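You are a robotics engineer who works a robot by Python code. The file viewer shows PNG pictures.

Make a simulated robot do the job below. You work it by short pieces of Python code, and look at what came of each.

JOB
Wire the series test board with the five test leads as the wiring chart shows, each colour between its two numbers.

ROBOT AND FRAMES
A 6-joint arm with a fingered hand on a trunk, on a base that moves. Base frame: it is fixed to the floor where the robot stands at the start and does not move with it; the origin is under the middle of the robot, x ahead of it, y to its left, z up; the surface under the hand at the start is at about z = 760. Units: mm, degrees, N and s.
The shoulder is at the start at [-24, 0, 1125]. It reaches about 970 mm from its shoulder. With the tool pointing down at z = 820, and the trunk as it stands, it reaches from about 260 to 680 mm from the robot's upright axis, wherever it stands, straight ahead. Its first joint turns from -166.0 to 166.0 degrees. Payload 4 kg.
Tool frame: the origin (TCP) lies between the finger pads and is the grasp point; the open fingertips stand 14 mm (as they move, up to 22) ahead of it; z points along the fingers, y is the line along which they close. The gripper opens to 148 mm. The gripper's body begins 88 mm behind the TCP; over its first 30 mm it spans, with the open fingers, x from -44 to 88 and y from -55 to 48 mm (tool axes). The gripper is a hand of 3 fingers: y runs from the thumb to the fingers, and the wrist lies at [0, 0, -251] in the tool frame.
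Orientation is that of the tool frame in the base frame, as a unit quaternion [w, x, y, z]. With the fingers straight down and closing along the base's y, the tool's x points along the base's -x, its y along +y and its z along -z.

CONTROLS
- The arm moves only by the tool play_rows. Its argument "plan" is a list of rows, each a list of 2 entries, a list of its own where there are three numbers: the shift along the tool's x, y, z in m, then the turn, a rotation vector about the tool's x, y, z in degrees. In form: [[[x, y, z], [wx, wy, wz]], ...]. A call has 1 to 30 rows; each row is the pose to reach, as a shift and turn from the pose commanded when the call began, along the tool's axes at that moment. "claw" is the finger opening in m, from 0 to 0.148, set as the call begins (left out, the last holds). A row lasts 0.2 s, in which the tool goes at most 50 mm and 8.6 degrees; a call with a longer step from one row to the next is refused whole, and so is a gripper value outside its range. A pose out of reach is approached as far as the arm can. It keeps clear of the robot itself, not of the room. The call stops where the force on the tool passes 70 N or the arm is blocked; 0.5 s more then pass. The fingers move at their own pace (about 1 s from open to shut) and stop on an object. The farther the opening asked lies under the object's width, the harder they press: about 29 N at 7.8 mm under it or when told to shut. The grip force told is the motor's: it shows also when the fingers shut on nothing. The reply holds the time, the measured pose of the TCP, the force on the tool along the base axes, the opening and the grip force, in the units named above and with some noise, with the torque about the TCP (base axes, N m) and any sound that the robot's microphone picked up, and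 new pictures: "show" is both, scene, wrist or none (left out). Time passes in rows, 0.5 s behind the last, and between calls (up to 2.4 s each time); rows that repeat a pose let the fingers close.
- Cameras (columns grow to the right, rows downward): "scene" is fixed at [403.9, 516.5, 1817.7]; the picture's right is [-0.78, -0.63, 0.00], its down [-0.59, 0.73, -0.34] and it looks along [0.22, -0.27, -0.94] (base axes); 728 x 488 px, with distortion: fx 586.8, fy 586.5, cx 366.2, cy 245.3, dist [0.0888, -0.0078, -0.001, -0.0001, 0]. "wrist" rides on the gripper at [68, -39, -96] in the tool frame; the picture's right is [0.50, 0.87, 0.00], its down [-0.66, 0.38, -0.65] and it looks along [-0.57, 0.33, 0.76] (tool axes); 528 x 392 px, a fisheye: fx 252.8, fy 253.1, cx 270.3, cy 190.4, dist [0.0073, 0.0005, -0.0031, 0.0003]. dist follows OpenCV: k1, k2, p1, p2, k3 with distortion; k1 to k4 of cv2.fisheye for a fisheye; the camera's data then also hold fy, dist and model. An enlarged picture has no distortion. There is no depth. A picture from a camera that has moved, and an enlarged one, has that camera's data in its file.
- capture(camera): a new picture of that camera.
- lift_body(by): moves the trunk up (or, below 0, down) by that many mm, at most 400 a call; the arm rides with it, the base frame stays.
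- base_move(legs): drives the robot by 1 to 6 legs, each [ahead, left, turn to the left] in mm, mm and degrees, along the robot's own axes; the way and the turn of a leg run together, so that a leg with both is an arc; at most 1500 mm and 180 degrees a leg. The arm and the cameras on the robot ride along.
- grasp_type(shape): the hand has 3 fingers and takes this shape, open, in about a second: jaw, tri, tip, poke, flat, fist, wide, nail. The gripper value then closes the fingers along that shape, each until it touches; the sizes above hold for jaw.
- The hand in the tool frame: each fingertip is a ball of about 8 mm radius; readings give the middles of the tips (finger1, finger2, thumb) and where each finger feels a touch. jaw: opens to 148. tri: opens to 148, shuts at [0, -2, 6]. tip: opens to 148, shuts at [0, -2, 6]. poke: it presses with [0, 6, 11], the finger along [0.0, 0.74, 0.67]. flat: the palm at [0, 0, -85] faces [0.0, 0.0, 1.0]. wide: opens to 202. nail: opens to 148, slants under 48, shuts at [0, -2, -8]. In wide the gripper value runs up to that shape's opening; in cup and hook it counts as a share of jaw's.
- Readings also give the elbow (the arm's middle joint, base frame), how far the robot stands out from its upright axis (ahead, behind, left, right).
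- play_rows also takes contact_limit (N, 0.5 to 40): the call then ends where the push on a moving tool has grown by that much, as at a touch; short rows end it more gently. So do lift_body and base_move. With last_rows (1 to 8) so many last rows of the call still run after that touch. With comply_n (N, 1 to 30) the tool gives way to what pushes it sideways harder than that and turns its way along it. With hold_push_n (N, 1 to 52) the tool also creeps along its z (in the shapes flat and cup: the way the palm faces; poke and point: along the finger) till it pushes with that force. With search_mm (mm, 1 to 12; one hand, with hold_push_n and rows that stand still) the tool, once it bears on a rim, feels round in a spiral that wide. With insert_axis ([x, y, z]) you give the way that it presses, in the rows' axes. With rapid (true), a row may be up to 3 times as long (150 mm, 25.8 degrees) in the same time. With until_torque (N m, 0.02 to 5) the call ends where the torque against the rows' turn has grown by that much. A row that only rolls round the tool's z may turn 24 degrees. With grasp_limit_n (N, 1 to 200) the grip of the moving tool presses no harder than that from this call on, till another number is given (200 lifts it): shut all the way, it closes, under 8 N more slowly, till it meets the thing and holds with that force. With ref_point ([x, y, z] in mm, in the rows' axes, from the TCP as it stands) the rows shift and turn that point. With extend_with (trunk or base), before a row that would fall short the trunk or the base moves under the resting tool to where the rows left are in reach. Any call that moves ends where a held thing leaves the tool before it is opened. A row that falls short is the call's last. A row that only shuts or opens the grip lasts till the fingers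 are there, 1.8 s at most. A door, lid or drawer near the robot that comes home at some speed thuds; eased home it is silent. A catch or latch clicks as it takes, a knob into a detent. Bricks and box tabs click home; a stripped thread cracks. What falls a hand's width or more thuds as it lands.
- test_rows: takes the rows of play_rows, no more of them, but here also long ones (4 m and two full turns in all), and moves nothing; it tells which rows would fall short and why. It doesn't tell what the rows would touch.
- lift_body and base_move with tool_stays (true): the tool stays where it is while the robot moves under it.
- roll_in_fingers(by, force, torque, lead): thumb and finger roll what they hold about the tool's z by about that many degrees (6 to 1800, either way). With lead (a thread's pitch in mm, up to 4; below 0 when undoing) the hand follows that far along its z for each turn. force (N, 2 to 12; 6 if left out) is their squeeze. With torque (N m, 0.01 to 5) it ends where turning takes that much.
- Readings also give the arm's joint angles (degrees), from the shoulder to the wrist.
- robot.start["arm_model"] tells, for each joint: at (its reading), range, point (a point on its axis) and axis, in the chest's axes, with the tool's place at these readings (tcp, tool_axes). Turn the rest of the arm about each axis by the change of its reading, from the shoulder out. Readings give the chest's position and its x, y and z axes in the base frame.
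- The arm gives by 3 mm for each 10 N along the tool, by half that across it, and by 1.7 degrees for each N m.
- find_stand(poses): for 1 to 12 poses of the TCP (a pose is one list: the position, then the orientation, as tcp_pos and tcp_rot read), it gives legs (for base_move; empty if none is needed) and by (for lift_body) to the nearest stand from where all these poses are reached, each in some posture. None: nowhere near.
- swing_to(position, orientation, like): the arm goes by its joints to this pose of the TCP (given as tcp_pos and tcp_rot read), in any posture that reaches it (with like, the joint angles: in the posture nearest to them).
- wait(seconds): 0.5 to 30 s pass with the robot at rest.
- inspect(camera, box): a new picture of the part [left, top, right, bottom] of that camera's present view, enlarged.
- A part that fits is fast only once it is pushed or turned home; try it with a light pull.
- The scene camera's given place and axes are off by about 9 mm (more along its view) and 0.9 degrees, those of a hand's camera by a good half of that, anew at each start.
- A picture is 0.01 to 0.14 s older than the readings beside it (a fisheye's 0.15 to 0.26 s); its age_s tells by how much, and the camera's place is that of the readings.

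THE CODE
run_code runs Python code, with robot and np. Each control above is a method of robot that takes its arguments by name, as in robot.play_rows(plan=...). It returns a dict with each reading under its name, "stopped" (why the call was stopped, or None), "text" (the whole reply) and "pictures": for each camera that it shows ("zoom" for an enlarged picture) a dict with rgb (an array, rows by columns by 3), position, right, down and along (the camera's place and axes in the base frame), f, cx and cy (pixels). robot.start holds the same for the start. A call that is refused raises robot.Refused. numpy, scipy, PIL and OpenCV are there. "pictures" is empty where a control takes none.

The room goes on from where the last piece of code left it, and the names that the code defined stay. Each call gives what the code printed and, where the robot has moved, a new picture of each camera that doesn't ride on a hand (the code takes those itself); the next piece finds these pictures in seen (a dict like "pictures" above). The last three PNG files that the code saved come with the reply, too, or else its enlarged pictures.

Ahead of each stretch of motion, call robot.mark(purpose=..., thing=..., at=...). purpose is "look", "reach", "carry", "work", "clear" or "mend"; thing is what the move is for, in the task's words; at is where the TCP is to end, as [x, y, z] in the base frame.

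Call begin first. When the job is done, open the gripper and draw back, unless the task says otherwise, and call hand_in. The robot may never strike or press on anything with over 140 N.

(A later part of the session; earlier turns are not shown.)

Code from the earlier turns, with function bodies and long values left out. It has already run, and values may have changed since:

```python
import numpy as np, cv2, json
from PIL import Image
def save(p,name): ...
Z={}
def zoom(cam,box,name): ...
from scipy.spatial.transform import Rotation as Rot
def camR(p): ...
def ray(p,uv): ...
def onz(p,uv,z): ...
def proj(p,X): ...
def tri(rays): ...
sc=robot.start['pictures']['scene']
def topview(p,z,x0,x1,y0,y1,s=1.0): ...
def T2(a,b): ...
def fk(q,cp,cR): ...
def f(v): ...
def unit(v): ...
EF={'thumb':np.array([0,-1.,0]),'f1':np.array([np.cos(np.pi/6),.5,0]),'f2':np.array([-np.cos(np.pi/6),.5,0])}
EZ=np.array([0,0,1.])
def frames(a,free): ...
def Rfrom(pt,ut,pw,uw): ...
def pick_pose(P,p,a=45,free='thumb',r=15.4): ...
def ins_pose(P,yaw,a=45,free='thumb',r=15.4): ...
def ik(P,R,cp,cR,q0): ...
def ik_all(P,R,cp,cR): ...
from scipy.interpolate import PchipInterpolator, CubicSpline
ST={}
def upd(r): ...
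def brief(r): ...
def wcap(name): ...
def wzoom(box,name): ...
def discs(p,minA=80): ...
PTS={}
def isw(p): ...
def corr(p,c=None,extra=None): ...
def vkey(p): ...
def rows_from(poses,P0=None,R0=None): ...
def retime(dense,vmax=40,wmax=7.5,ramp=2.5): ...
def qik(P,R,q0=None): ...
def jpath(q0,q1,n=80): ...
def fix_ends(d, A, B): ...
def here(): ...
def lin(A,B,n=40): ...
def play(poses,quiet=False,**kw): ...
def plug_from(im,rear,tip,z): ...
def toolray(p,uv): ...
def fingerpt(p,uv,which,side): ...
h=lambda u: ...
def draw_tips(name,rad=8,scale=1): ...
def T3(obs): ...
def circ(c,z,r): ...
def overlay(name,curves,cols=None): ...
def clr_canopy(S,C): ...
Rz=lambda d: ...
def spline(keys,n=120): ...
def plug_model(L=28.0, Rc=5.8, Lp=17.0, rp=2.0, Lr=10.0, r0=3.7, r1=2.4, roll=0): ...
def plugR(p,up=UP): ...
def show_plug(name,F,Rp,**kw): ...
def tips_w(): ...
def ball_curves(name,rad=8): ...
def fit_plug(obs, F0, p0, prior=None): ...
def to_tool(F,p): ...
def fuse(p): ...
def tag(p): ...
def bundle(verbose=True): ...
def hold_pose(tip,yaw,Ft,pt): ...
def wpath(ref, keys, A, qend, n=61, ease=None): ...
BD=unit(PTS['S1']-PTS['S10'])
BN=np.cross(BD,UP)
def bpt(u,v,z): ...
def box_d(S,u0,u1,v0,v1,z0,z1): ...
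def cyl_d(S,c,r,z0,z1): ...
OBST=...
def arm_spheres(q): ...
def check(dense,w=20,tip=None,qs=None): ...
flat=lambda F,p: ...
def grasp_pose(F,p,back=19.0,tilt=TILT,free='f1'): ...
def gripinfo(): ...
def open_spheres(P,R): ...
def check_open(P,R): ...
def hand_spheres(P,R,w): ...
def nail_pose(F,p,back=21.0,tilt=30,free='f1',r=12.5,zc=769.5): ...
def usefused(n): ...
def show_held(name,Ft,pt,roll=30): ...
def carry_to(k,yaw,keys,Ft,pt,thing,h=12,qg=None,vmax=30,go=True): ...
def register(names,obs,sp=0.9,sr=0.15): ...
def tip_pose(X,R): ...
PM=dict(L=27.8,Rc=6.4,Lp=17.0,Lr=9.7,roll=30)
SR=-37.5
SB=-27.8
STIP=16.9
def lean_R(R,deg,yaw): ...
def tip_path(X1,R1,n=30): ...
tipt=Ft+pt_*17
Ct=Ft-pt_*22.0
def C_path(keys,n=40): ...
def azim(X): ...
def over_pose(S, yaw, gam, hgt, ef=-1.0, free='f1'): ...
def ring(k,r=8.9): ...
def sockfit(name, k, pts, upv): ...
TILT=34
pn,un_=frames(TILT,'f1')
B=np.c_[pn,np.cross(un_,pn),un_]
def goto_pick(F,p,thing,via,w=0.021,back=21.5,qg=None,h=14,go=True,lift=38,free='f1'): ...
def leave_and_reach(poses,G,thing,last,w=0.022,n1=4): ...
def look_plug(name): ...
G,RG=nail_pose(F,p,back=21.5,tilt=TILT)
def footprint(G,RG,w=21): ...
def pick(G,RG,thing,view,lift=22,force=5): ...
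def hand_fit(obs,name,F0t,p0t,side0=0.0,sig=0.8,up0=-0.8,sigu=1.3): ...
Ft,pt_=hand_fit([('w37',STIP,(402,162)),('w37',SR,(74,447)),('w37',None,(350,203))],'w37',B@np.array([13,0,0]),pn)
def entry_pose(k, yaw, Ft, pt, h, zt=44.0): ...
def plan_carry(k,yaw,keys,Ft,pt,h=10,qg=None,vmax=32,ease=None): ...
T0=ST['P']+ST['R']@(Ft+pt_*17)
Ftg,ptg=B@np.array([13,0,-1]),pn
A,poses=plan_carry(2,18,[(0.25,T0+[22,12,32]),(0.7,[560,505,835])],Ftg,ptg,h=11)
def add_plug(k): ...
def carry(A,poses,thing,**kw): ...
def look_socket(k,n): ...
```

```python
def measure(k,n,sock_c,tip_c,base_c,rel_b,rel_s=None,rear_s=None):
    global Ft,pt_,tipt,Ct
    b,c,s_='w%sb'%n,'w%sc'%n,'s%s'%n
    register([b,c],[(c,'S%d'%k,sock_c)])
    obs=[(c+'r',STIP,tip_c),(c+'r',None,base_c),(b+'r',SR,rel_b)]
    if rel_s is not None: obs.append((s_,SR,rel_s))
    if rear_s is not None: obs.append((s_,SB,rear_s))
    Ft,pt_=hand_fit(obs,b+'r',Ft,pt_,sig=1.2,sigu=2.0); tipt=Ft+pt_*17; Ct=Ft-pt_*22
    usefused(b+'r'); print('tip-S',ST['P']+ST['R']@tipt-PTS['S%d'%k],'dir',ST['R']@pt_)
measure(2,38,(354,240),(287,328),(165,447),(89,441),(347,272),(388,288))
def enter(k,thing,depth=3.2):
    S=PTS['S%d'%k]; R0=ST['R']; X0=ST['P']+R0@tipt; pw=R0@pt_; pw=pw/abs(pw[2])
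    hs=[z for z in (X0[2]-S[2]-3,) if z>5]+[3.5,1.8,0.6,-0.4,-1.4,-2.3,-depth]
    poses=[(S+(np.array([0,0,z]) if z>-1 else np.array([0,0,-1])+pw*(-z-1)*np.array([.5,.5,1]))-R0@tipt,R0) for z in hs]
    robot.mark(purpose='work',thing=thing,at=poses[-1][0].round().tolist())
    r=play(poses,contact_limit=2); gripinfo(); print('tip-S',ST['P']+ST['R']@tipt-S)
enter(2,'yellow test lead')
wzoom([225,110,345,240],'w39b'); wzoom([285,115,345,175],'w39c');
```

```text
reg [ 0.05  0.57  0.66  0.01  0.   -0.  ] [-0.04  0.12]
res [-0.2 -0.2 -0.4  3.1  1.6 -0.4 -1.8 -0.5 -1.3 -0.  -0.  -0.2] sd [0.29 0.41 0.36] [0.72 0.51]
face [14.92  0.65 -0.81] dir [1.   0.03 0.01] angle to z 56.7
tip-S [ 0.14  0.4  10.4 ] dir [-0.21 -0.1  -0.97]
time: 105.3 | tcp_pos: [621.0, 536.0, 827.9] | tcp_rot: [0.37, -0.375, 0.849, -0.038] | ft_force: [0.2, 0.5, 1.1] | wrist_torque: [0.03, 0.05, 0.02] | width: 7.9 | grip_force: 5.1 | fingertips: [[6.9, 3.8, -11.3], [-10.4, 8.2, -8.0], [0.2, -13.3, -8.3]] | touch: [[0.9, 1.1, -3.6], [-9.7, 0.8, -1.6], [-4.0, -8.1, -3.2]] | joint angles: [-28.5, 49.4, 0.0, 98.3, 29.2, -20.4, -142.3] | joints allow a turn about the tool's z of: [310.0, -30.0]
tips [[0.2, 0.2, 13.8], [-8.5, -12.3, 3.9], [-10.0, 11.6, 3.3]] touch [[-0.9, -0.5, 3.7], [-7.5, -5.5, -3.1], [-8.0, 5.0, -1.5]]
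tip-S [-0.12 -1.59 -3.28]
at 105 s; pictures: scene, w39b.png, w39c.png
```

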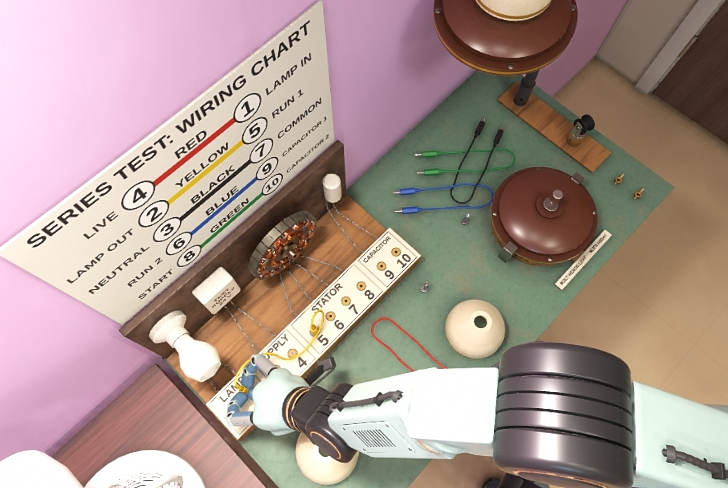

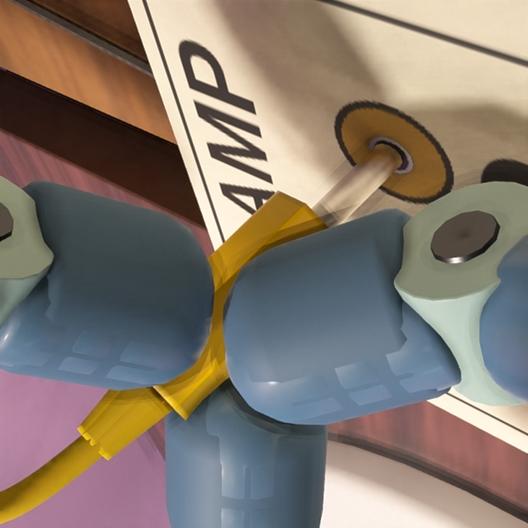

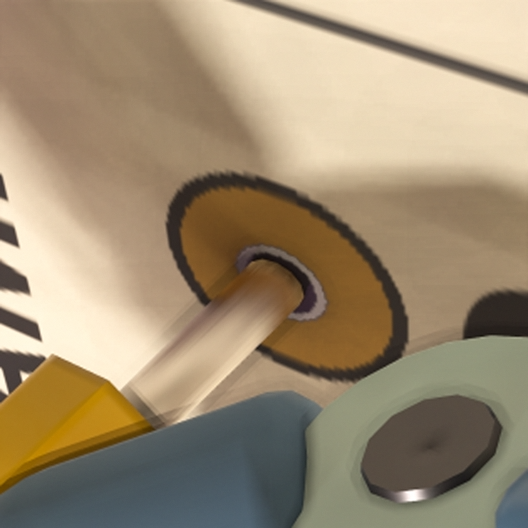

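```python
def upright(k,yaw,thing,name,sock_uv):
    register([name],[(name,'S%d'%k,sock_uv)]); usefused(name+'r')
    S=PTS['S%d'%k]; C0=ST['P']+ST['R']@Ct-S; R0=ST['R']; print('C-S',C0)
    o=np.r_[C0[:2],0]
    d=C_path([(S+o*0.6+[0,0,min(C0[2],34.8)],lean_R(R0,1.5,yaw)),(S+o*0.15+[0,0,33.3],lean_R(R0,3.5,yaw)),(S+[0,0,31],lean_R(R0,5,yaw))]); check(d,4)
    poses=retime(d,vmax=1.8,wmax=2,ramp=1)
    robot.mark(purpose='work',thing=thing,at=d[-1][0].round().tolist())
    r=play(poses,contact_limit=3.5); gripinfo(); print('C-S',ST['P']+ST['R']@Ct-S)
upright(2,18,'yellow test lead','w39c',(282,283))
wzoom([225,110,345,240],'w40b');
```

```text
reg [ 0.44  0.25  0.7   0.   -0.   -0.  ] [-0.08  0.06]
C-S [ 7.78  3.62 35.2 ]
clear: {'strip': (6.8, 1.0), 'base': (26.8, 1.0), 'lamp': (16.2, 0.0), 'can2': (31.3, 1.0)}
time: 107.4 | tcp_pos: [614.0, 534.0, 824.0] | tcp_rot: [0.334, -0.379, 0.862, -0.033] | ft_force: [0.3, 0.3, -0.5] | wrist_torque: [0.01, -0.02, -0.02] | width: 5.1 | grip_force: 7.5 | fingertips: [[4.2, 3.3, -11.0], [-9.6, 8.3, -6.9], [0.2, -12.2, -8.2]] | touch: [[-0.9, 1.6, -4.7], [-9.3, 2.1, -1.5], [-3.1, -8.5, -3.2]] | joint angles: [-28.5, 48.6, 0.0, 97.3, 38.6, -15.0, -151.5] | joints allow a turn about the tool's z of: [320.0, -20.0] | stopped in row 7: the force on the tool changed by as much as was asked; the commanded pose now lies on the row's line, as far along as the tool got
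tips [[-1.8, -0.8, 12.1], [-7.3, -12.0, 3.4], [-9.5, 10.7, 3.5]] touch [[-2.6, -1.8, 3.9], [-6.6, -6.5, -2.7], [-7.5, 5.8, -1.2]]
C-S [ 1.39  0.3  30.58]
at 107 s; pictures: scene, w40b.png
```

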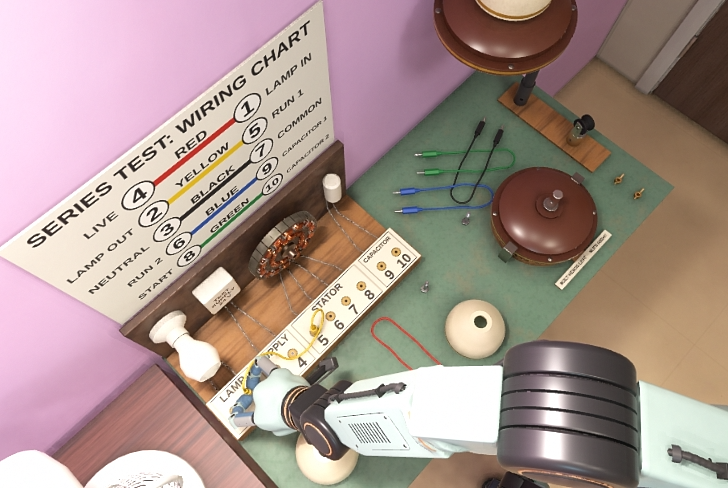

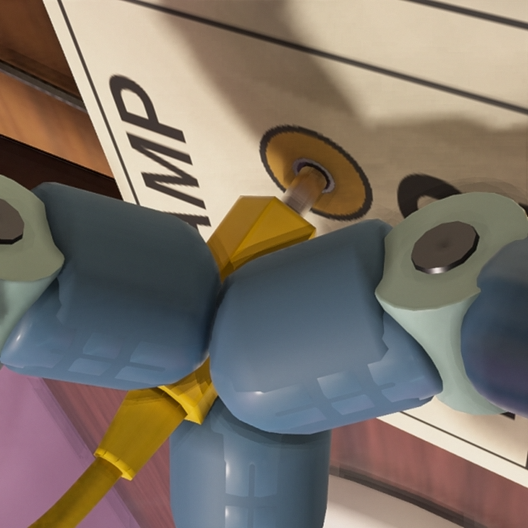

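```python
X,e=T3([(Z['b14'],(83,165)),(Z['w1b'],(350,348)),(Z['w_board'],(362,484))]); print(X,e,(X-PTS['S10'])@BD,(X-PTS['S10'])@BN)
ub,vb,zb=(X-PTS['S10'])@BD,(X-PTS['S10'])@BN,X[2]
def bulb_d(S):
    return np.min([np.linalg.norm(S[:,:3]-bpt(ub,vb+dv,zb),axis=1)-r_-S[:,3] for dv,r_ in [(14,21),(28,30),(50,26),(80,22)]],axis=0)
OBST['lamp']=bulb_d
def plan_rollup(k,yaw,gam=8):
    S=PTS['S%d'%k]; A=over_pose(S,yaw,gam,9.5+22,ef=-1.5); qg=ST['q'].copy(); qg[4:]=[0,25,-110]; q1,e=qik(*A,qg); print(q1,round(e,3))
    d=wpath(-1.5*EF['f1']-8*EZ,[],A,q1); check(d,18,qs=ST['qs']); check([(A[0]-[0,0,10],A[1])]*2,8); return A,retime(d,wmax=6)
register(['w40b'],[('w40b','S2',(313,177))]); usefused('w40br')
A,poses=plan_rollup(2,8,10)
```

```text
[669.39 547.09 888.39] [3.9 2.  5.5] 364.75149765419167 52.79006408860784
reg [ 0.17 -0.21 -0.12 -0.   -0.   -0.  ] [-0.03 -0.06]
[-27.41  56.14   0.    67.05 -10.27  41.01 -93.85] 0.0
clear: {'strip': (1.8, 0.0), 'base': (21.8, 0.0), 'cabinet': (33.9, 1.0), 'can2': (28.2, 0.0)}
clear: {'strip': (9.9, 0.0), 'base': (29.9, 0.0), 'lamp': (33.4, 0.0), 'cabinet': (30.1, 0.0)}
at 107 s; pictures: none, as the robot has not moved
```

```python
def rollup(A,poses,thing):
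    robot.mark(purpose='work',thing=thing,at=A[0].round().tolist())
    r=play(poses,claw=0.018,grasp_limit_n=200,quiet=True); print('rolled',ST['P']-A[0],r['stopped'],r['ft_force'])
def press(k,yaw,thing,n):
    r=play([here()]*2,claw=0.0,grasp_limit_n=26,quiet=True); print('grip',r['grip_force'],r['ft_force'],r['fingertips'])
    P0,R0=here(); h_=np.array([np.cos(np.radians(yaw)),np.sin(np.radians(yaw)),0])
    robot.mark(purpose='work',thing=thing,at=(P0-[0,0,11]).round().tolist())
    r=play([(P0-[0,0,dz]-h_*min(dz/4,1.5),R0) for dz in list(np.arange(2,12.1,2))+list(np.arange(13.5,19.6,1.5))],contact_limit=18); print('went',ST['P']-P0,'above panel',ST['P'][2]-PTS['S%d'%k][2])
    wzoom([225,110,345,240],'w%s'%n); return r
rollup(A,poses,'yellow test lead'); wzoom([225,110,345,240],'w41')
```

```text
rolled [ 0.66 -1.24  0.47] None [0.5, 0.4, 0.0]
at 110 s; pictures: scene, w41.png
```

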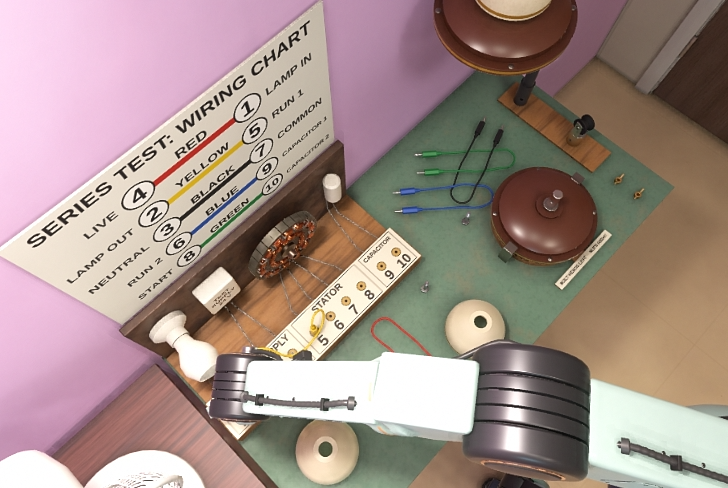

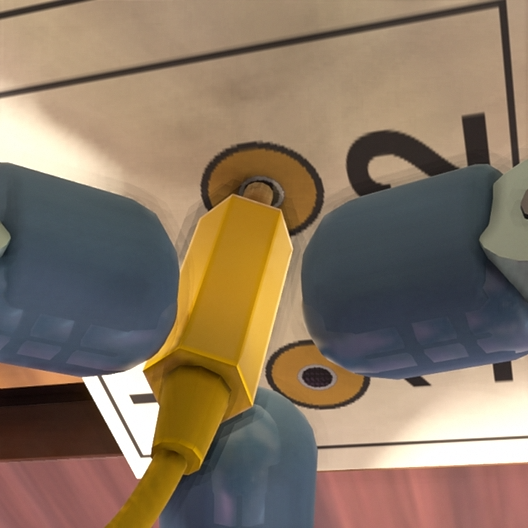

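```python
r=press(2,8,'yellow test lead',42); wcap('w42f');
```

```text
grip 15.2 [-2.5, -0.1, -0.1] [[7.1, 4.2, -7.9], [-10.6, 5.4, -8.6], [0.0, -14.5, -8.8]]
time: 113.2 | tcp_pos: [613.5, 534.5, 813.3] | tcp_rot: [0.089, -0.326, 0.941, -0.019] | ft_force: [-5.7, -2.3, 15.8] | wrist_torque: [-0.01, 0.06, 0.02] | width: 9.2 | grip_force: 26.0 | fingertips: [[5.8, 6.1, -9.4], [-12.5, 6.0, -8.1], [0.5, -11.8, -9.3]] | touch: [[1.2, 2.9, -2.6], [-7.6, 2.4, -6.0], [-0.7, -7.4, -6.6]] | joint angles: [-27.6, 57.0, 0.0, 67.5, -11.1, 39.4, -93.3] | joints allow a turn about the tool's z of: [260.0, -80.0] | heard: snap
went [ -2.1   1.1 -10.2] above panel 13.433223125045856
at 113 s; pictures: scene, w42.png, w42f.png
```

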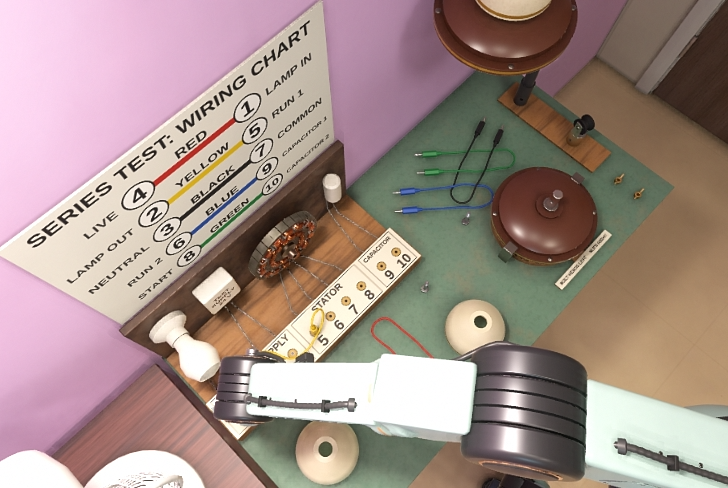

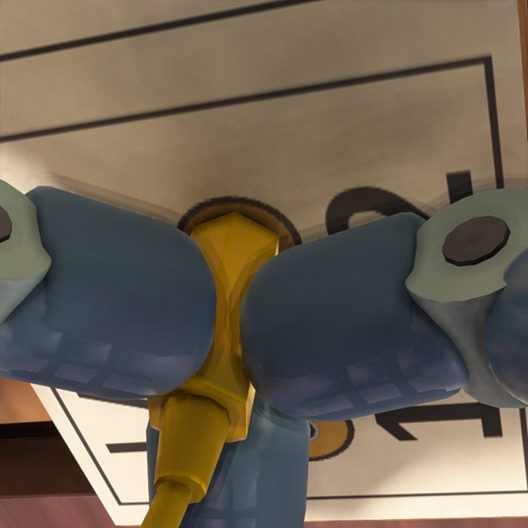

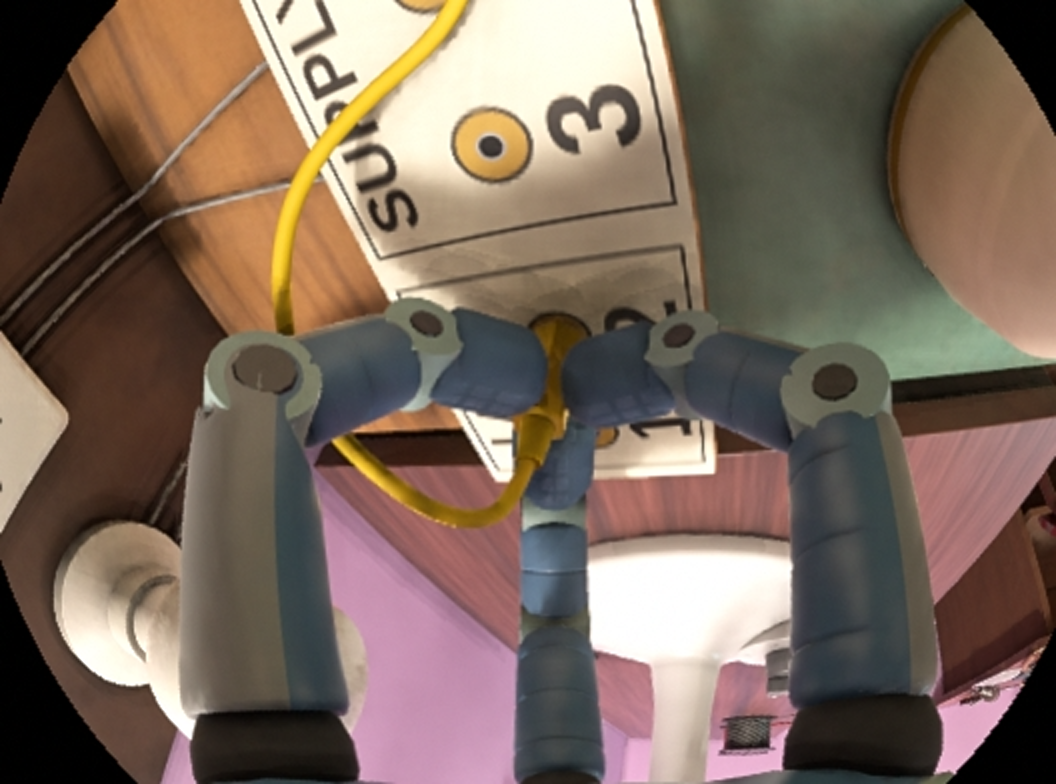

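```python
def pull(thing,dz=9.0):
    P0,R0=here()
    robot.mark(purpose='work',thing=thing,at=(P0+[0,0,2]).round().tolist())
    r=play([(P0+[-0.5,0,z],R0) for z in (dz*.4,dz*.75,dz,dz)],quiet=True); print('pull',r['ft_force'],'moved',ST['P']-P0,r['grip_force'],[l for l in r['text'].split('\n') if 'heard' in l])
pull('yellow test lead'); add_plug(2)
F,p=fit_plug([('s35',STIP,(620,410)),('s35',SR,(542,341)),('s35',0,(596,389))],np.array([356,342,765.]),unit([-1,0.1,0]),flat); p[2]=0;p=unit(p); print(F,p)
G,RG,poses=goto_pick(F,p,'red test lead',[(0.45,[520,450,880])],qg=[-10,52,0,90,10,62,-110],lift=42)
```

```text
pull [-2.5, -1.9, 0.0] moved [-0.4  0.   0.5] 26.0 []
res [ 0.4  0.4 -0.4 -0.3 -0.  -0.1 -0.1 -0.3] sd [0.74 0.8  0.5 ] [1.94 0.57]
[355.2  339.18 765.49] [-1.    0.06  0.  ]
goal joints [ -10.81   50.81    0.     98.22    8.04   56.84 -111.73] 0.0
clear: {'table': (11.4, 1.0), 'strip': (9.3, 0.0), 'base': (29.3, 0.0), 'cabinet': (28.0, 0.0), 'plug2': (1.6, 0.04), 'can1': (16.6, 1.0)}
clear: {'table': (-2.6, 0.0), 'can1': (13.7, 0.0)}
14 every row is in reach
at 114 s; pictures: scene
```

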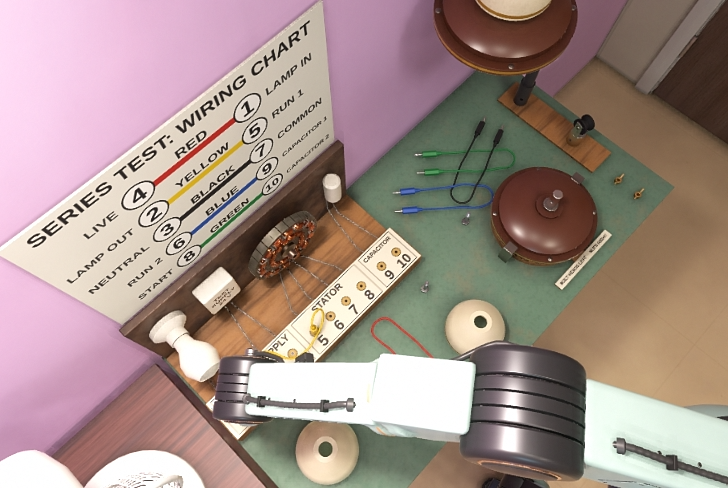

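```python
def twisted(G,RG,F,p,psi,back=21.5):
    c=F-p*back; return c+Rz(psi)@(G-c),Rz(psi)@RG
def goto_pick(F,p,via,w=0.021,back=21.5,qg=None,h=14,lift=40,psi=0,free='f1',vmax=35):
    G,RG=nail_pose(F,p,back=back,tilt=TILT,free=free); Gt,Rt=twisted(G,RG,F,p,psi,back); A=(Gt+[0,0,h],Rt)
    q1,e=qik(*A,qg); print('goal joints',q1,round(e,3))
    P0,R0=here(); ref=-8*EZ; X0=P0+R0@ref
    ease=PchipInterpolator([0,0.15,0.3,0.85,1],[0,0.005,0.12,0.97,1]) if lift else None
    keys=([(0.15,X0+[-2,0,lift])] if lift else [])+via+[(0.85,A[0]+Rt@ref+[0,0,22])]
    d=wpath(ref,keys,A,q1,n=81,ease=ease); check(d[10:],w*1000,qs=ST['qs'][10:]); check([(G,RG),(Gt,Rt)],w*1000)
    poses=retime(d,vmax=vmax,wmax=7.5); print(len(poses),robot.test_rows(plan=rows_from(poses[:30]))['text'].split('\n')[0])
    return G,RG,poses
def leave_and_reach(poses,G,thing,last,w=0.022,n1=3):
    robot.mark(purpose='clear',thing=last,at=poses[n1-1][0].round().tolist())
    robot.mark(purpose='reach',thing=thing,at=G.round().tolist())
    return play([here()]+poses,claw=w,grasp_limit_n=200)
G,RG,poses=goto_pick(F,p,[(0.45,[520,450,880])],qg=[-10,52,0,90,10,62,-110],lift=42,psi=15)
r=leave_and_reach(poses,G,'red test lead','yellow test lead')
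def look_plug(name):
    wzoom([190,100,340,250],name); wcap(name+'f')
    Image.fromarray(np.hstack([overlay(name,[F+c@plugR(p).T for c in plug_model(**PM)],[(255,0,255)]),cv2.resize(overlay(name+'f',footprint(G,RG),[(0,255,255)]),(711,528))])).save('fit.png')
    print('hand off goal',Z[name]['P']-G)
look_plug('w43')
```

```text
goal joints [ -14.47   51.33    0.     97.01    0.05   58.26 -116.57] 0.0
clear: {'table': (11.4, 1.0), 'plug2': (14.8, 0.0), 'can1': (30.4, 1.0)}
clear: {'table': (-2.6, 0.0), 'can1': (13.7, 0.0)}
14 every row is in reach
time: 118.2 | tcp_pos: [368.1, 336.5, 777.5] | tcp_rot: [-0.289, -0.337, 0.895, 0.05] | ft_force: [-0.1, 0.3, 0.2] | wrist_torque: [0.0, 0.01, -0.01] | width: 22.6 | grip_force: 0.0 | fingertips: [[17.0, 9.3, -7.9], [-16.6, 10.3, -7.5], [0.1, -19.6, -7.8]] | joint angles: [-14.4, 51.8, 0.0, 96.5, 0.2, 58.3, -116.8] | joints allow a turn about the tool's z of: [290.0, -50.0]
hand off goal [ 0.88 -1.62 11.28]
at 118 s; pictures: scene, w43.png, w43f.png, fit.png
```

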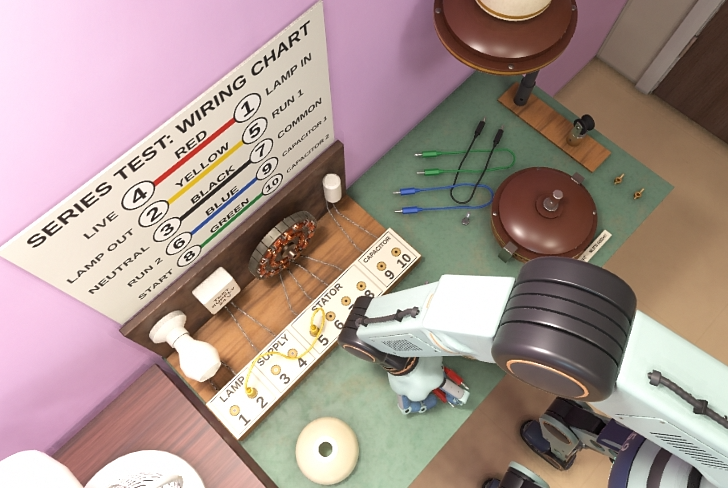

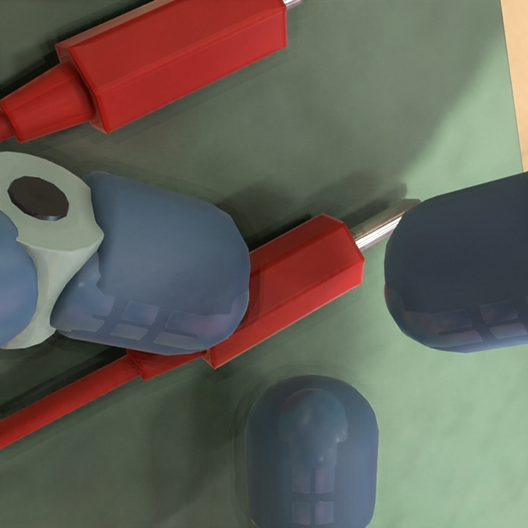

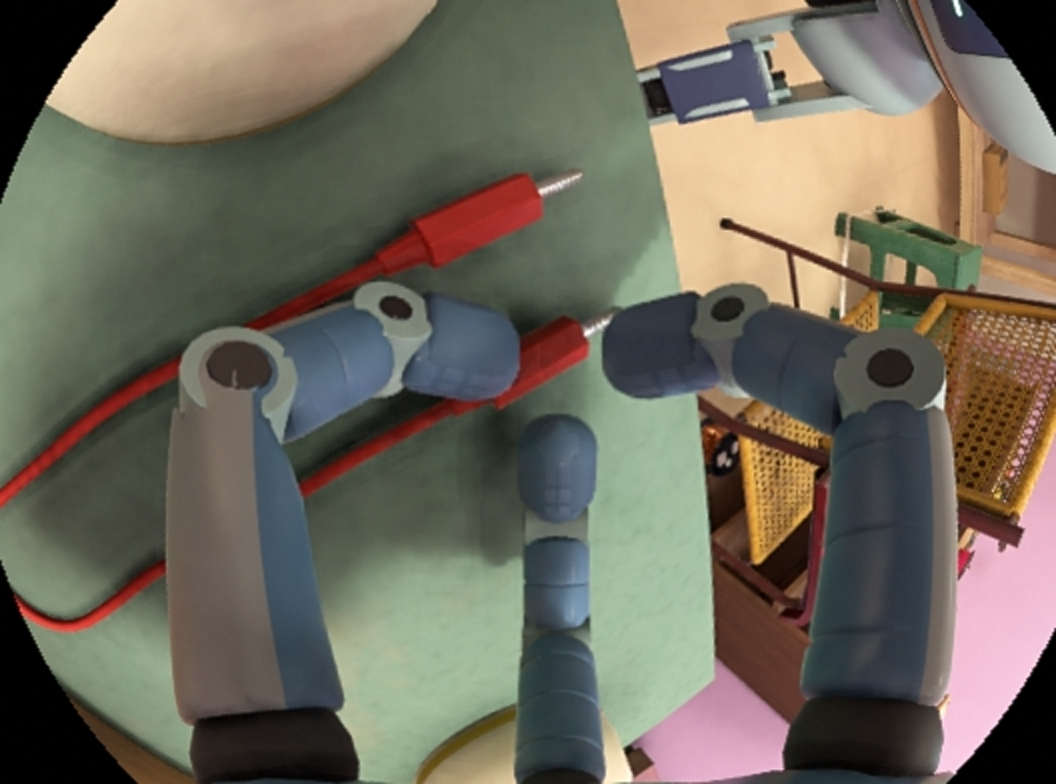

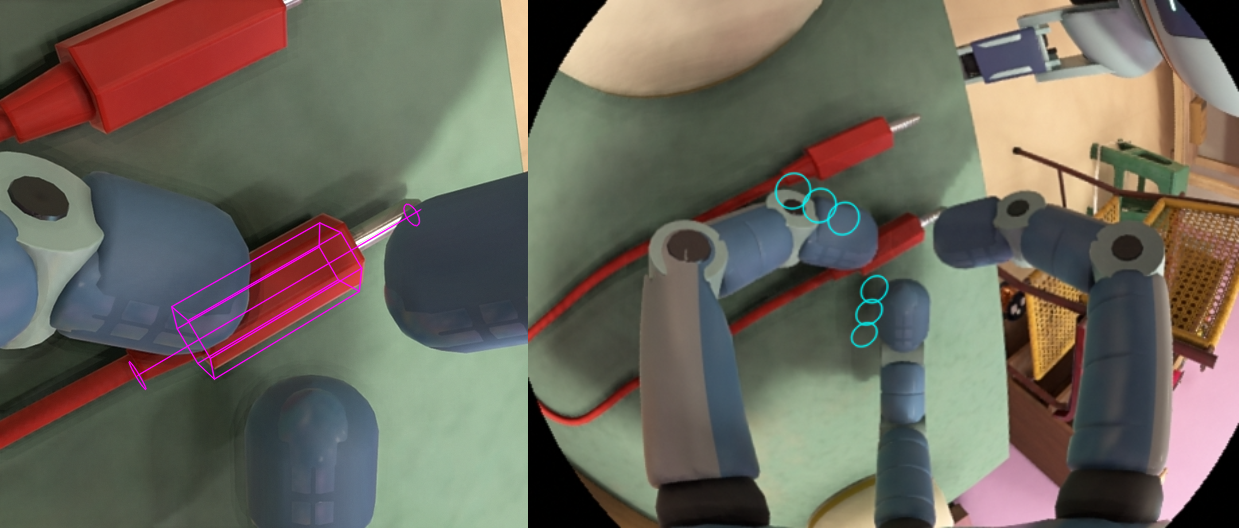

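```python
F,p=fit_plug([('w43',SR,(136,367)),('w43',None,(358,236)),('w43',None,(400,213))],F,p,lambda F_,p_:flat(F_,p_)+[((F_-F)@p)/1.0]); p[2]=0;p=unit(p); print(F,p)
G,RG=nail_pose(F,p,back=21.5,tilt=TILT)
def pick(G,RG,thing,view,lift=22,force=7,psi=0,back=21.5):
    usefused(view)
    robot.mark(purpose='reach',thing=thing,at=G.round().tolist())
    if psi:
        tw=lambda a,dz:(lambda x:(x[0]+[0,0,dz],x[1]))(twisted(G,RG,F,p,a,back))
        poses=[tw(psi,9),tw(psi,6.5),tw(psi*.9,5),tw(psi*.6,4.4),tw(psi*.25,4.2),tw(0,4)]
    else:
        poses=retime(lin(here(),(G+[0,0,10],RG)),vmax=8,wmax=6,ramp=1)+[(G+[0,0,dz],RG) for dz in (7.5,5.6,4.2)]
    poses+=[(G+[0,0,dz],RG) for dz in (3.1,2.1,1.1,0.1,-0.9,-1.9)]
    r=play(poses,contact_limit=3,quiet=True); print('touch',ST['P']-G,r['stopped'],r['ft_force']); gripinfo()
    if not r['stopped'] or ST['P'][2]-G[2]>4.8 or np.degrees(Rot.from_matrix(ST['R']@RG.T).magnitude())>2.5: print('CHECK'); return False
    return close_lift(thing,lift,force)
def close_lift(thing,lift=22,force=7,sink=2.8):
    P0,R0=here()
    r=play([(P0-[0,0,dz*sink],R0) for dz in (.36,.72,1)],claw=0.012,quiet=True); print('closed',ST['P']-G,r['ft_force'],r['width'],r['grip_force']); gripinfo()
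    P0,R0=here()
    r=play([here()]*2,claw=0.0,grasp_limit_n=force,quiet=True); print('grip',r['ft_force'],r['width'],r['grip_force']); gripinfo()
    robot.mark(purpose='carry',thing=thing,at=(P0+[0,0,lift]).round().tolist())
    P0,R0=here()
    r=play([(P0+[0,0,dz*lift],R0) for dz in (.14,.4,.73,1)]); gripinfo(); return True
pick(G,RG,'red test lead','w43',psi=15)
wzoom([225,110,345,240],'w44'); zoom('scene',[220,295,350,420],'s44');
```

```text
res [-0.2 -0.  -0.5  0.4 -0.  -0.1  0. ] sd [0.35 0.34 0.5 ] [0.66 0.57]
[354.76 337.78 765.51] [-1.    0.06  0.  ]
touch [ 0.72 -0.47  2.54] stopped in row 12: the force on the tool changed by as much as was asked; the commanded pose now lies on the row's line, as far along as the tool got [-0.3, 0.3, 0.9]
tips [[11.6, 0.4, 17.4], [-11.8, -17.2, 1.1], [-12.4, 17.0, 1.0]] touch []
closed [ 0.12  0.23 -0.86] [-0.9, 0.7, 2.2] 13.5 2.9
tips [[3.7, -0.9, 14.3], [-10.0, -11.4, 3.7], [-11.2, 11.8, 3.0]] touch [None, [-8.9, -5.9, -0.9], [-9.4, 5.8, -0.7]]
grip [0.5, -0.7, 2.0] 10.9 5.5
tips [[0.5, 0.7, 14.2], [-8.9, -12.2, 5.2], [-11.6, 11.3, 3.5]] touch [[-0.4, -1.3, 5.6], [-6.8, -5.2, -1.1], [-7.8, 5.4, -1.7]]
time: 124.8 | tcp_pos: [366.7, 335.9, 787.7] | tcp_rot: [-0.28, -0.221, 0.93, 0.084] | ft_force: [-0.3, -0.5, -0.9] | wrist_torque: [-0.02, 0.0, 0.02] | width: 10.3 | grip_force: 5.0 | fingertips: [[7.9, 5.7, -10.7], [-9.5, 7.8, -8.1], [0.1, -12.3, -8.0]] | touch: [[2.4, 4.1, -3.6], [-8.7, 1.5, -1.6], [-4.2, -7.5, -3.7]] | joint angles: [-10.6, 49.9, 0.0, 98.7, 7.8, 57.4, -111.9] | joints allow a turn about the tool's z of: [280.0, -60.0]
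tips [[2.1, -1.0, 14.3], [-8.1, -11.5, 4.3], [-9.5, 10.7, 3.2]] touch [[1.4, -2.4, 5.3], [-6.5, -5.6, -2.5], [-8.2, 4.4, -1.1]]
at 125 s; pictures: scene, w44.png, s44.png
```

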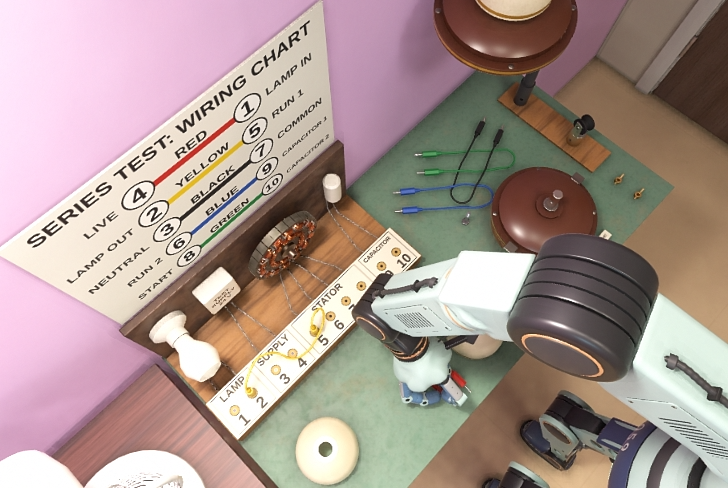

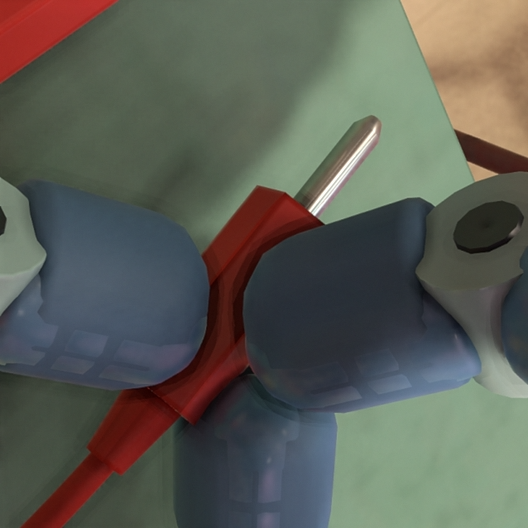

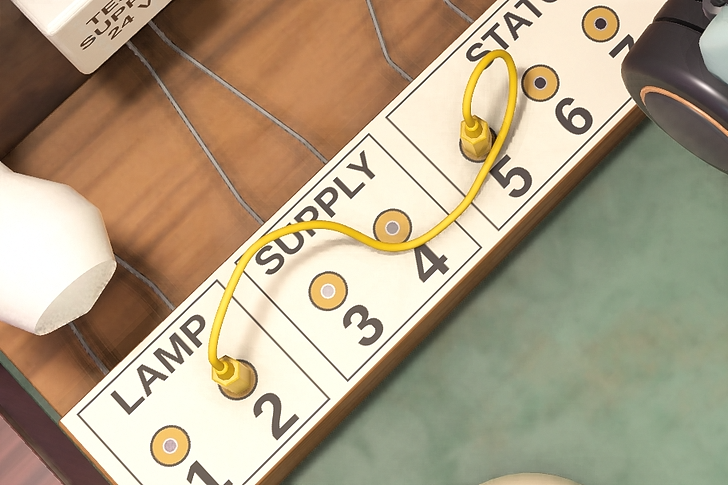

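```python
Ft,pt_=hand_fit([('w44',STIP,(376,118)),('w44',SR,(105,461)),('w44',None,(309,207))],'w44',B@np.array([13,0,0]),pn,up0=-0.5)
T0=ST['P']+ST['R']@(Ft+pt_*17); print(T0)
Ftg,ptg=(Ft+B@np.array([14.5,0.5,-1]))/2,unit(pt_+pn)
A,poses=plan_carry(1,22,[(0.22,T0+[35,22,35]),(0.5,[480,425,838]),(0.8,[578,535,842])],Ftg,ptg,h=11)
```

```text
res [ 0.5  0.7  0.3 -0.1  0.6 -0.1 -0.3 -0.1] sd [0.3  0.43 0.6 ] [1.35 1.83]
face [14.07  3.02 -1.41] dir [ 0.99  0.12 -0.06] angle to z 52.9
[335.55 332.54 785.27]
goal joints [ -30.83   49.36    0.     94.57   31.7   -16.89 -142.66] 0.0
clear: {'table': (20.8, 0.0), 'strip': (10.9, 1.0), 'base': (30.9, 1.0), 'lamp': (20.2, 1.0), 'cabinet': (27.1, 1.0), 'plug2': (17.0, 1.0), 'can1': (19.8, 0.0)}
16 every row is in reach
at 125 s; pictures: scene
```

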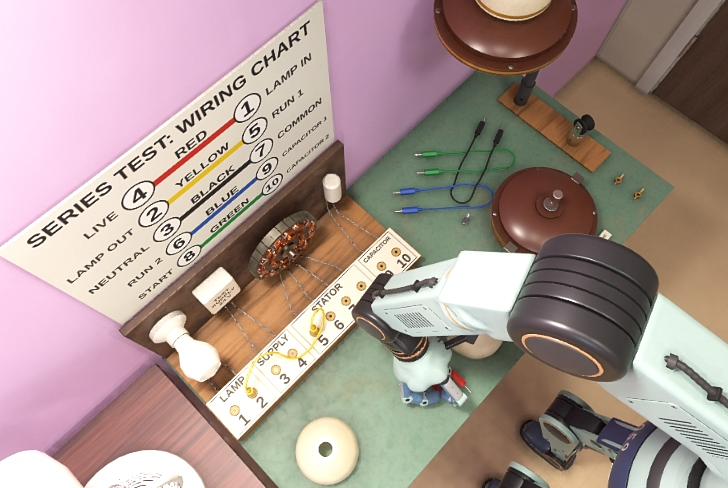

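```python
carry(A,poses,'red test lead'); look_socket(1,45)
```

```text
time: 128.5 | tcp_pos: [623.4, 574.6, 843.6] | tcp_rot: [0.375, -0.374, 0.848, -0.013] | ft_force: [-0.2, -0.7, -0.3] | wrist_torque: [0.04, -0.02, 0.0] | width: 9.9 | grip_force: 5.4 | fingertips: [[9.3, 4.9, -9.0], [-9.9, 8.5, -9.7], [0.1, -12.3, -8.0]] | touch: [[4.5, 4.3, -1.8], [-7.5, 1.0, -2.0], [-3.4, -8.7, -4.1]] | joint angles: [-30.8, 49.3, 0.0, 94.6, 31.8, -16.9, -142.9] | joints allow a turn about the tool's z of: [310.0, -30.0]
tips [[3.7, 0.4, 13.3], [-9.0, -12.3, 5.6], [-9.5, 10.7, 3.2]] touch [[4.0, -1.5, 4.9], [-6.1, -4.6, -1.7], [-8.3, 5.8, -0.7]]
off [-0.28 -0.52  1.72]
w45b socket predicted at [433.  61.]
w45c socket predicted at [333. 205.]
at 128 s; pictures: scene, w45b.png, w45c.png, s45.png
```

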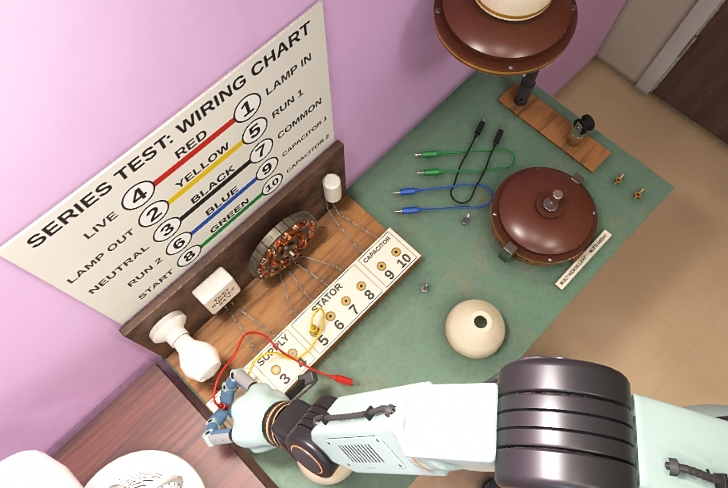

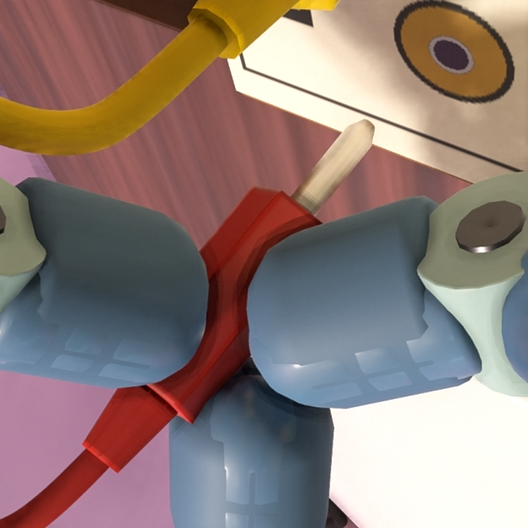

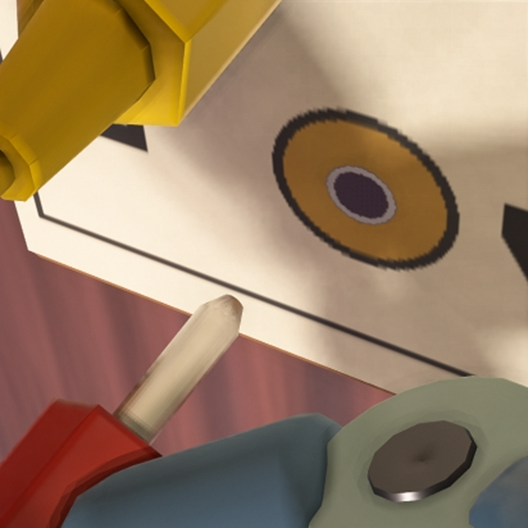

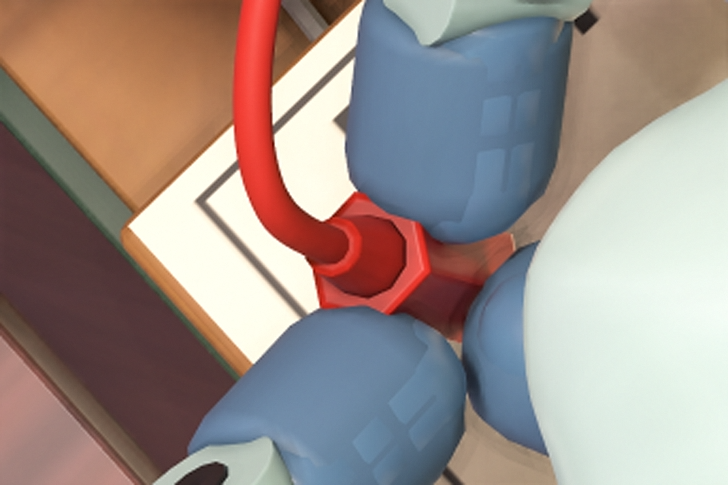

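```python
measure(1,45,(362,195),(232,299),(133,429),(100,457),(336,248),(370,257))
Image.fromarray(np.hstack([show_held('w45br',Ft,pt_),show_held('w45cr',Ft,pt_)])).save('fit.png')
zoom('scene',[220,310,380,420],'s45f');
```

```text
reg [ 1.83  0.24  1.54  0.   -0.04  0.  ] [-0.34  0.1 ]
res [ 0.5  0.5  0.3  2.1  1.  -0.3 -0.8 -0.3 -1.   0.1  0.1 -0. ] sd [0.27 0.39 0.32] [0.67 0.45]
face [14.11  2.39 -3.09] dir [ 0.99  0.1  -0.11] angle to z 50.0
tip-S [ 4.13  0.1  13.83] dir [-0.08 -0.08 -0.99]
at 128 s; pictures: fit.png, s45f.png
```

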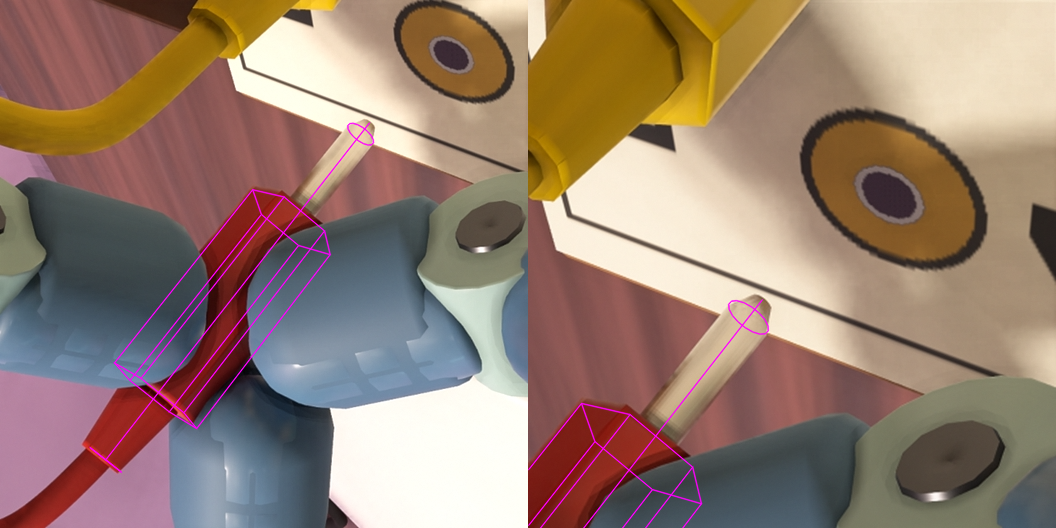

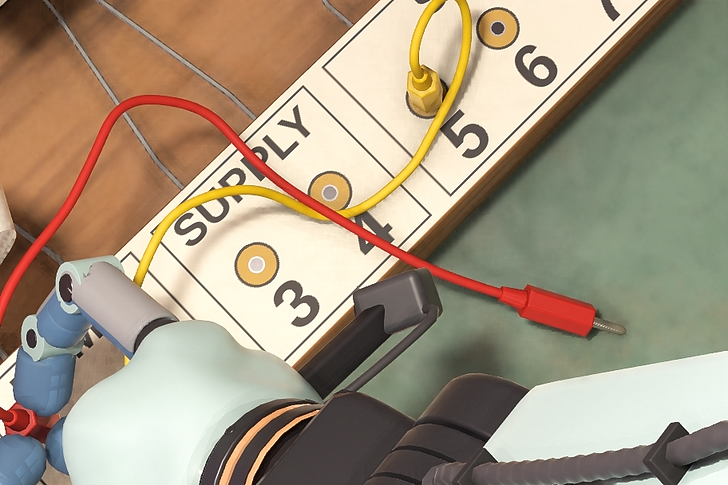

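```python
enter(1,'red test lead')
wzoom([225,110,345,240],'w46b'); wzoom([280,110,340,170],'w46c');
```

```text
time: 131.0 | tcp_pos: [620.9, 576.0, 826.4] | tcp_rot: [0.376, -0.373, 0.848, -0.013] | ft_force: [1.2, 0.6, -0.2] | wrist_torque: [0.02, 0.0, -0.01] | width: 9.7 | grip_force: 4.3 | fingertips: [[8.0, 5.6, -11.1], [-9.6, 8.1, -7.9], [0.1, -12.3, -8.0]] | touch: [-, [-8.2, 0.6, -2.1], [-3.1, -8.7, -4.1]] | joint angles: [-30.9, 51.1, 0.0, 94.6, 29.0, -18.5, -139.8] | joints allow a turn about the tool's z of: [310.0, -30.0] | stopped in row 8: the force on the tool changed by as much as was asked; the commanded pose now lies on the row's line, as far along as the tool got
tips [[1.9, -0.8, 14.6], [-8.0, -11.8, 4.2], [-9.5, 10.7, 3.2]] touch [None, [-6.8, -4.6, -2.1], [-8.1, 6.0, -0.5]]
tip-S [ 0.77  0.71 -4.91]
at 131 s; pictures: scene, w46b.png, w46c.png
```

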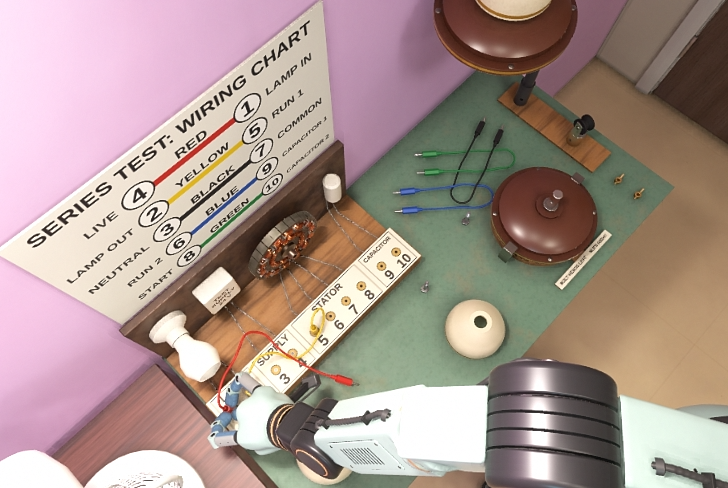

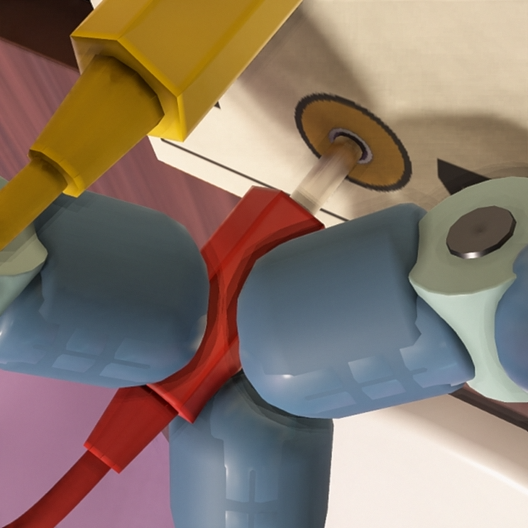

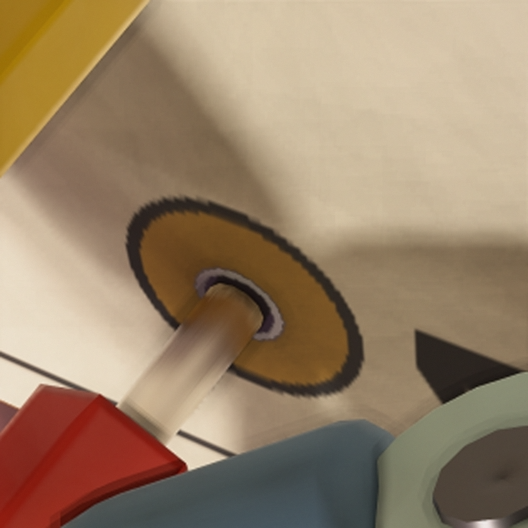

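```python
upright(1,22,'red test lead','w46c',(240,304))
wzoom([225,110,345,240],'w47b')
A,poses=plan_rollup(1,8,10)
```

```text
reg [ 0.12  0.09  0.25  0.   -0.    0.  ] [-0.02  0.02]
C-S [ 3.41  3.73 34.03]
clear: {'strip': (5.9, 0.0), 'base': (25.9, 0.0), 'lamp': (27.6, 0.0), 'cabinet': (14.6, 0.0), 'plug2': (1.9, 1.0)}
time: 132.7 | tcp_pos: [616.6, 570.3, 825.4] | tcp_rot: [0.335, -0.38, 0.862, -0.012] | ft_force: [0.7, 0.0, 2.7] | wrist_torque: [0.01, -0.04, 0.01] | width: 8.9 | grip_force: 6.3 | fingertips: [[6.9, 4.3, -9.8], [-10.8, 7.7, -7.7], [0.1, -12.3, -8.0]] | touch: [-, [-8.9, -0.2, -2.4], [-4.2, -8.9, -2.6]] | joint angles: [-30.6, 50.3, 0.0, 93.0, 43.1, -12.3, -154.1] | joints allow a turn about the tool's z of: [330.0, -20.0]
tips [[1.3, -0.3, 12.7], [-8.9, -12.1, 3.3], [-9.5, 10.7, 3.2]] touch [None, [-7.8, -4.3, -2.4], [-8.2, 5.6, -2.4]]
C-S [ 0.08 -1.7  32.63]
[-30.3   59.93   0.    59.04 -10.54  45.62 -91.43] 0.0
clear: {'strip': (3.1, 0.0), 'base': (23.1, 0.0), 'lamp': (11.9, 1.0), 'cabinet': (2.7, 1.0), 'plug2': (2.6, 0.0), 'can2': (33.1, 0.0)}
clear: {'strip': (9.9, 0.0), 'base': (29.9, 0.0), 'lamp': (15.1, 0.0), 'cabinet': (0.1, 0.0), 'plug2': (7.4, 0.0)}
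at 133 s; pictures: scene, w47b.png
```

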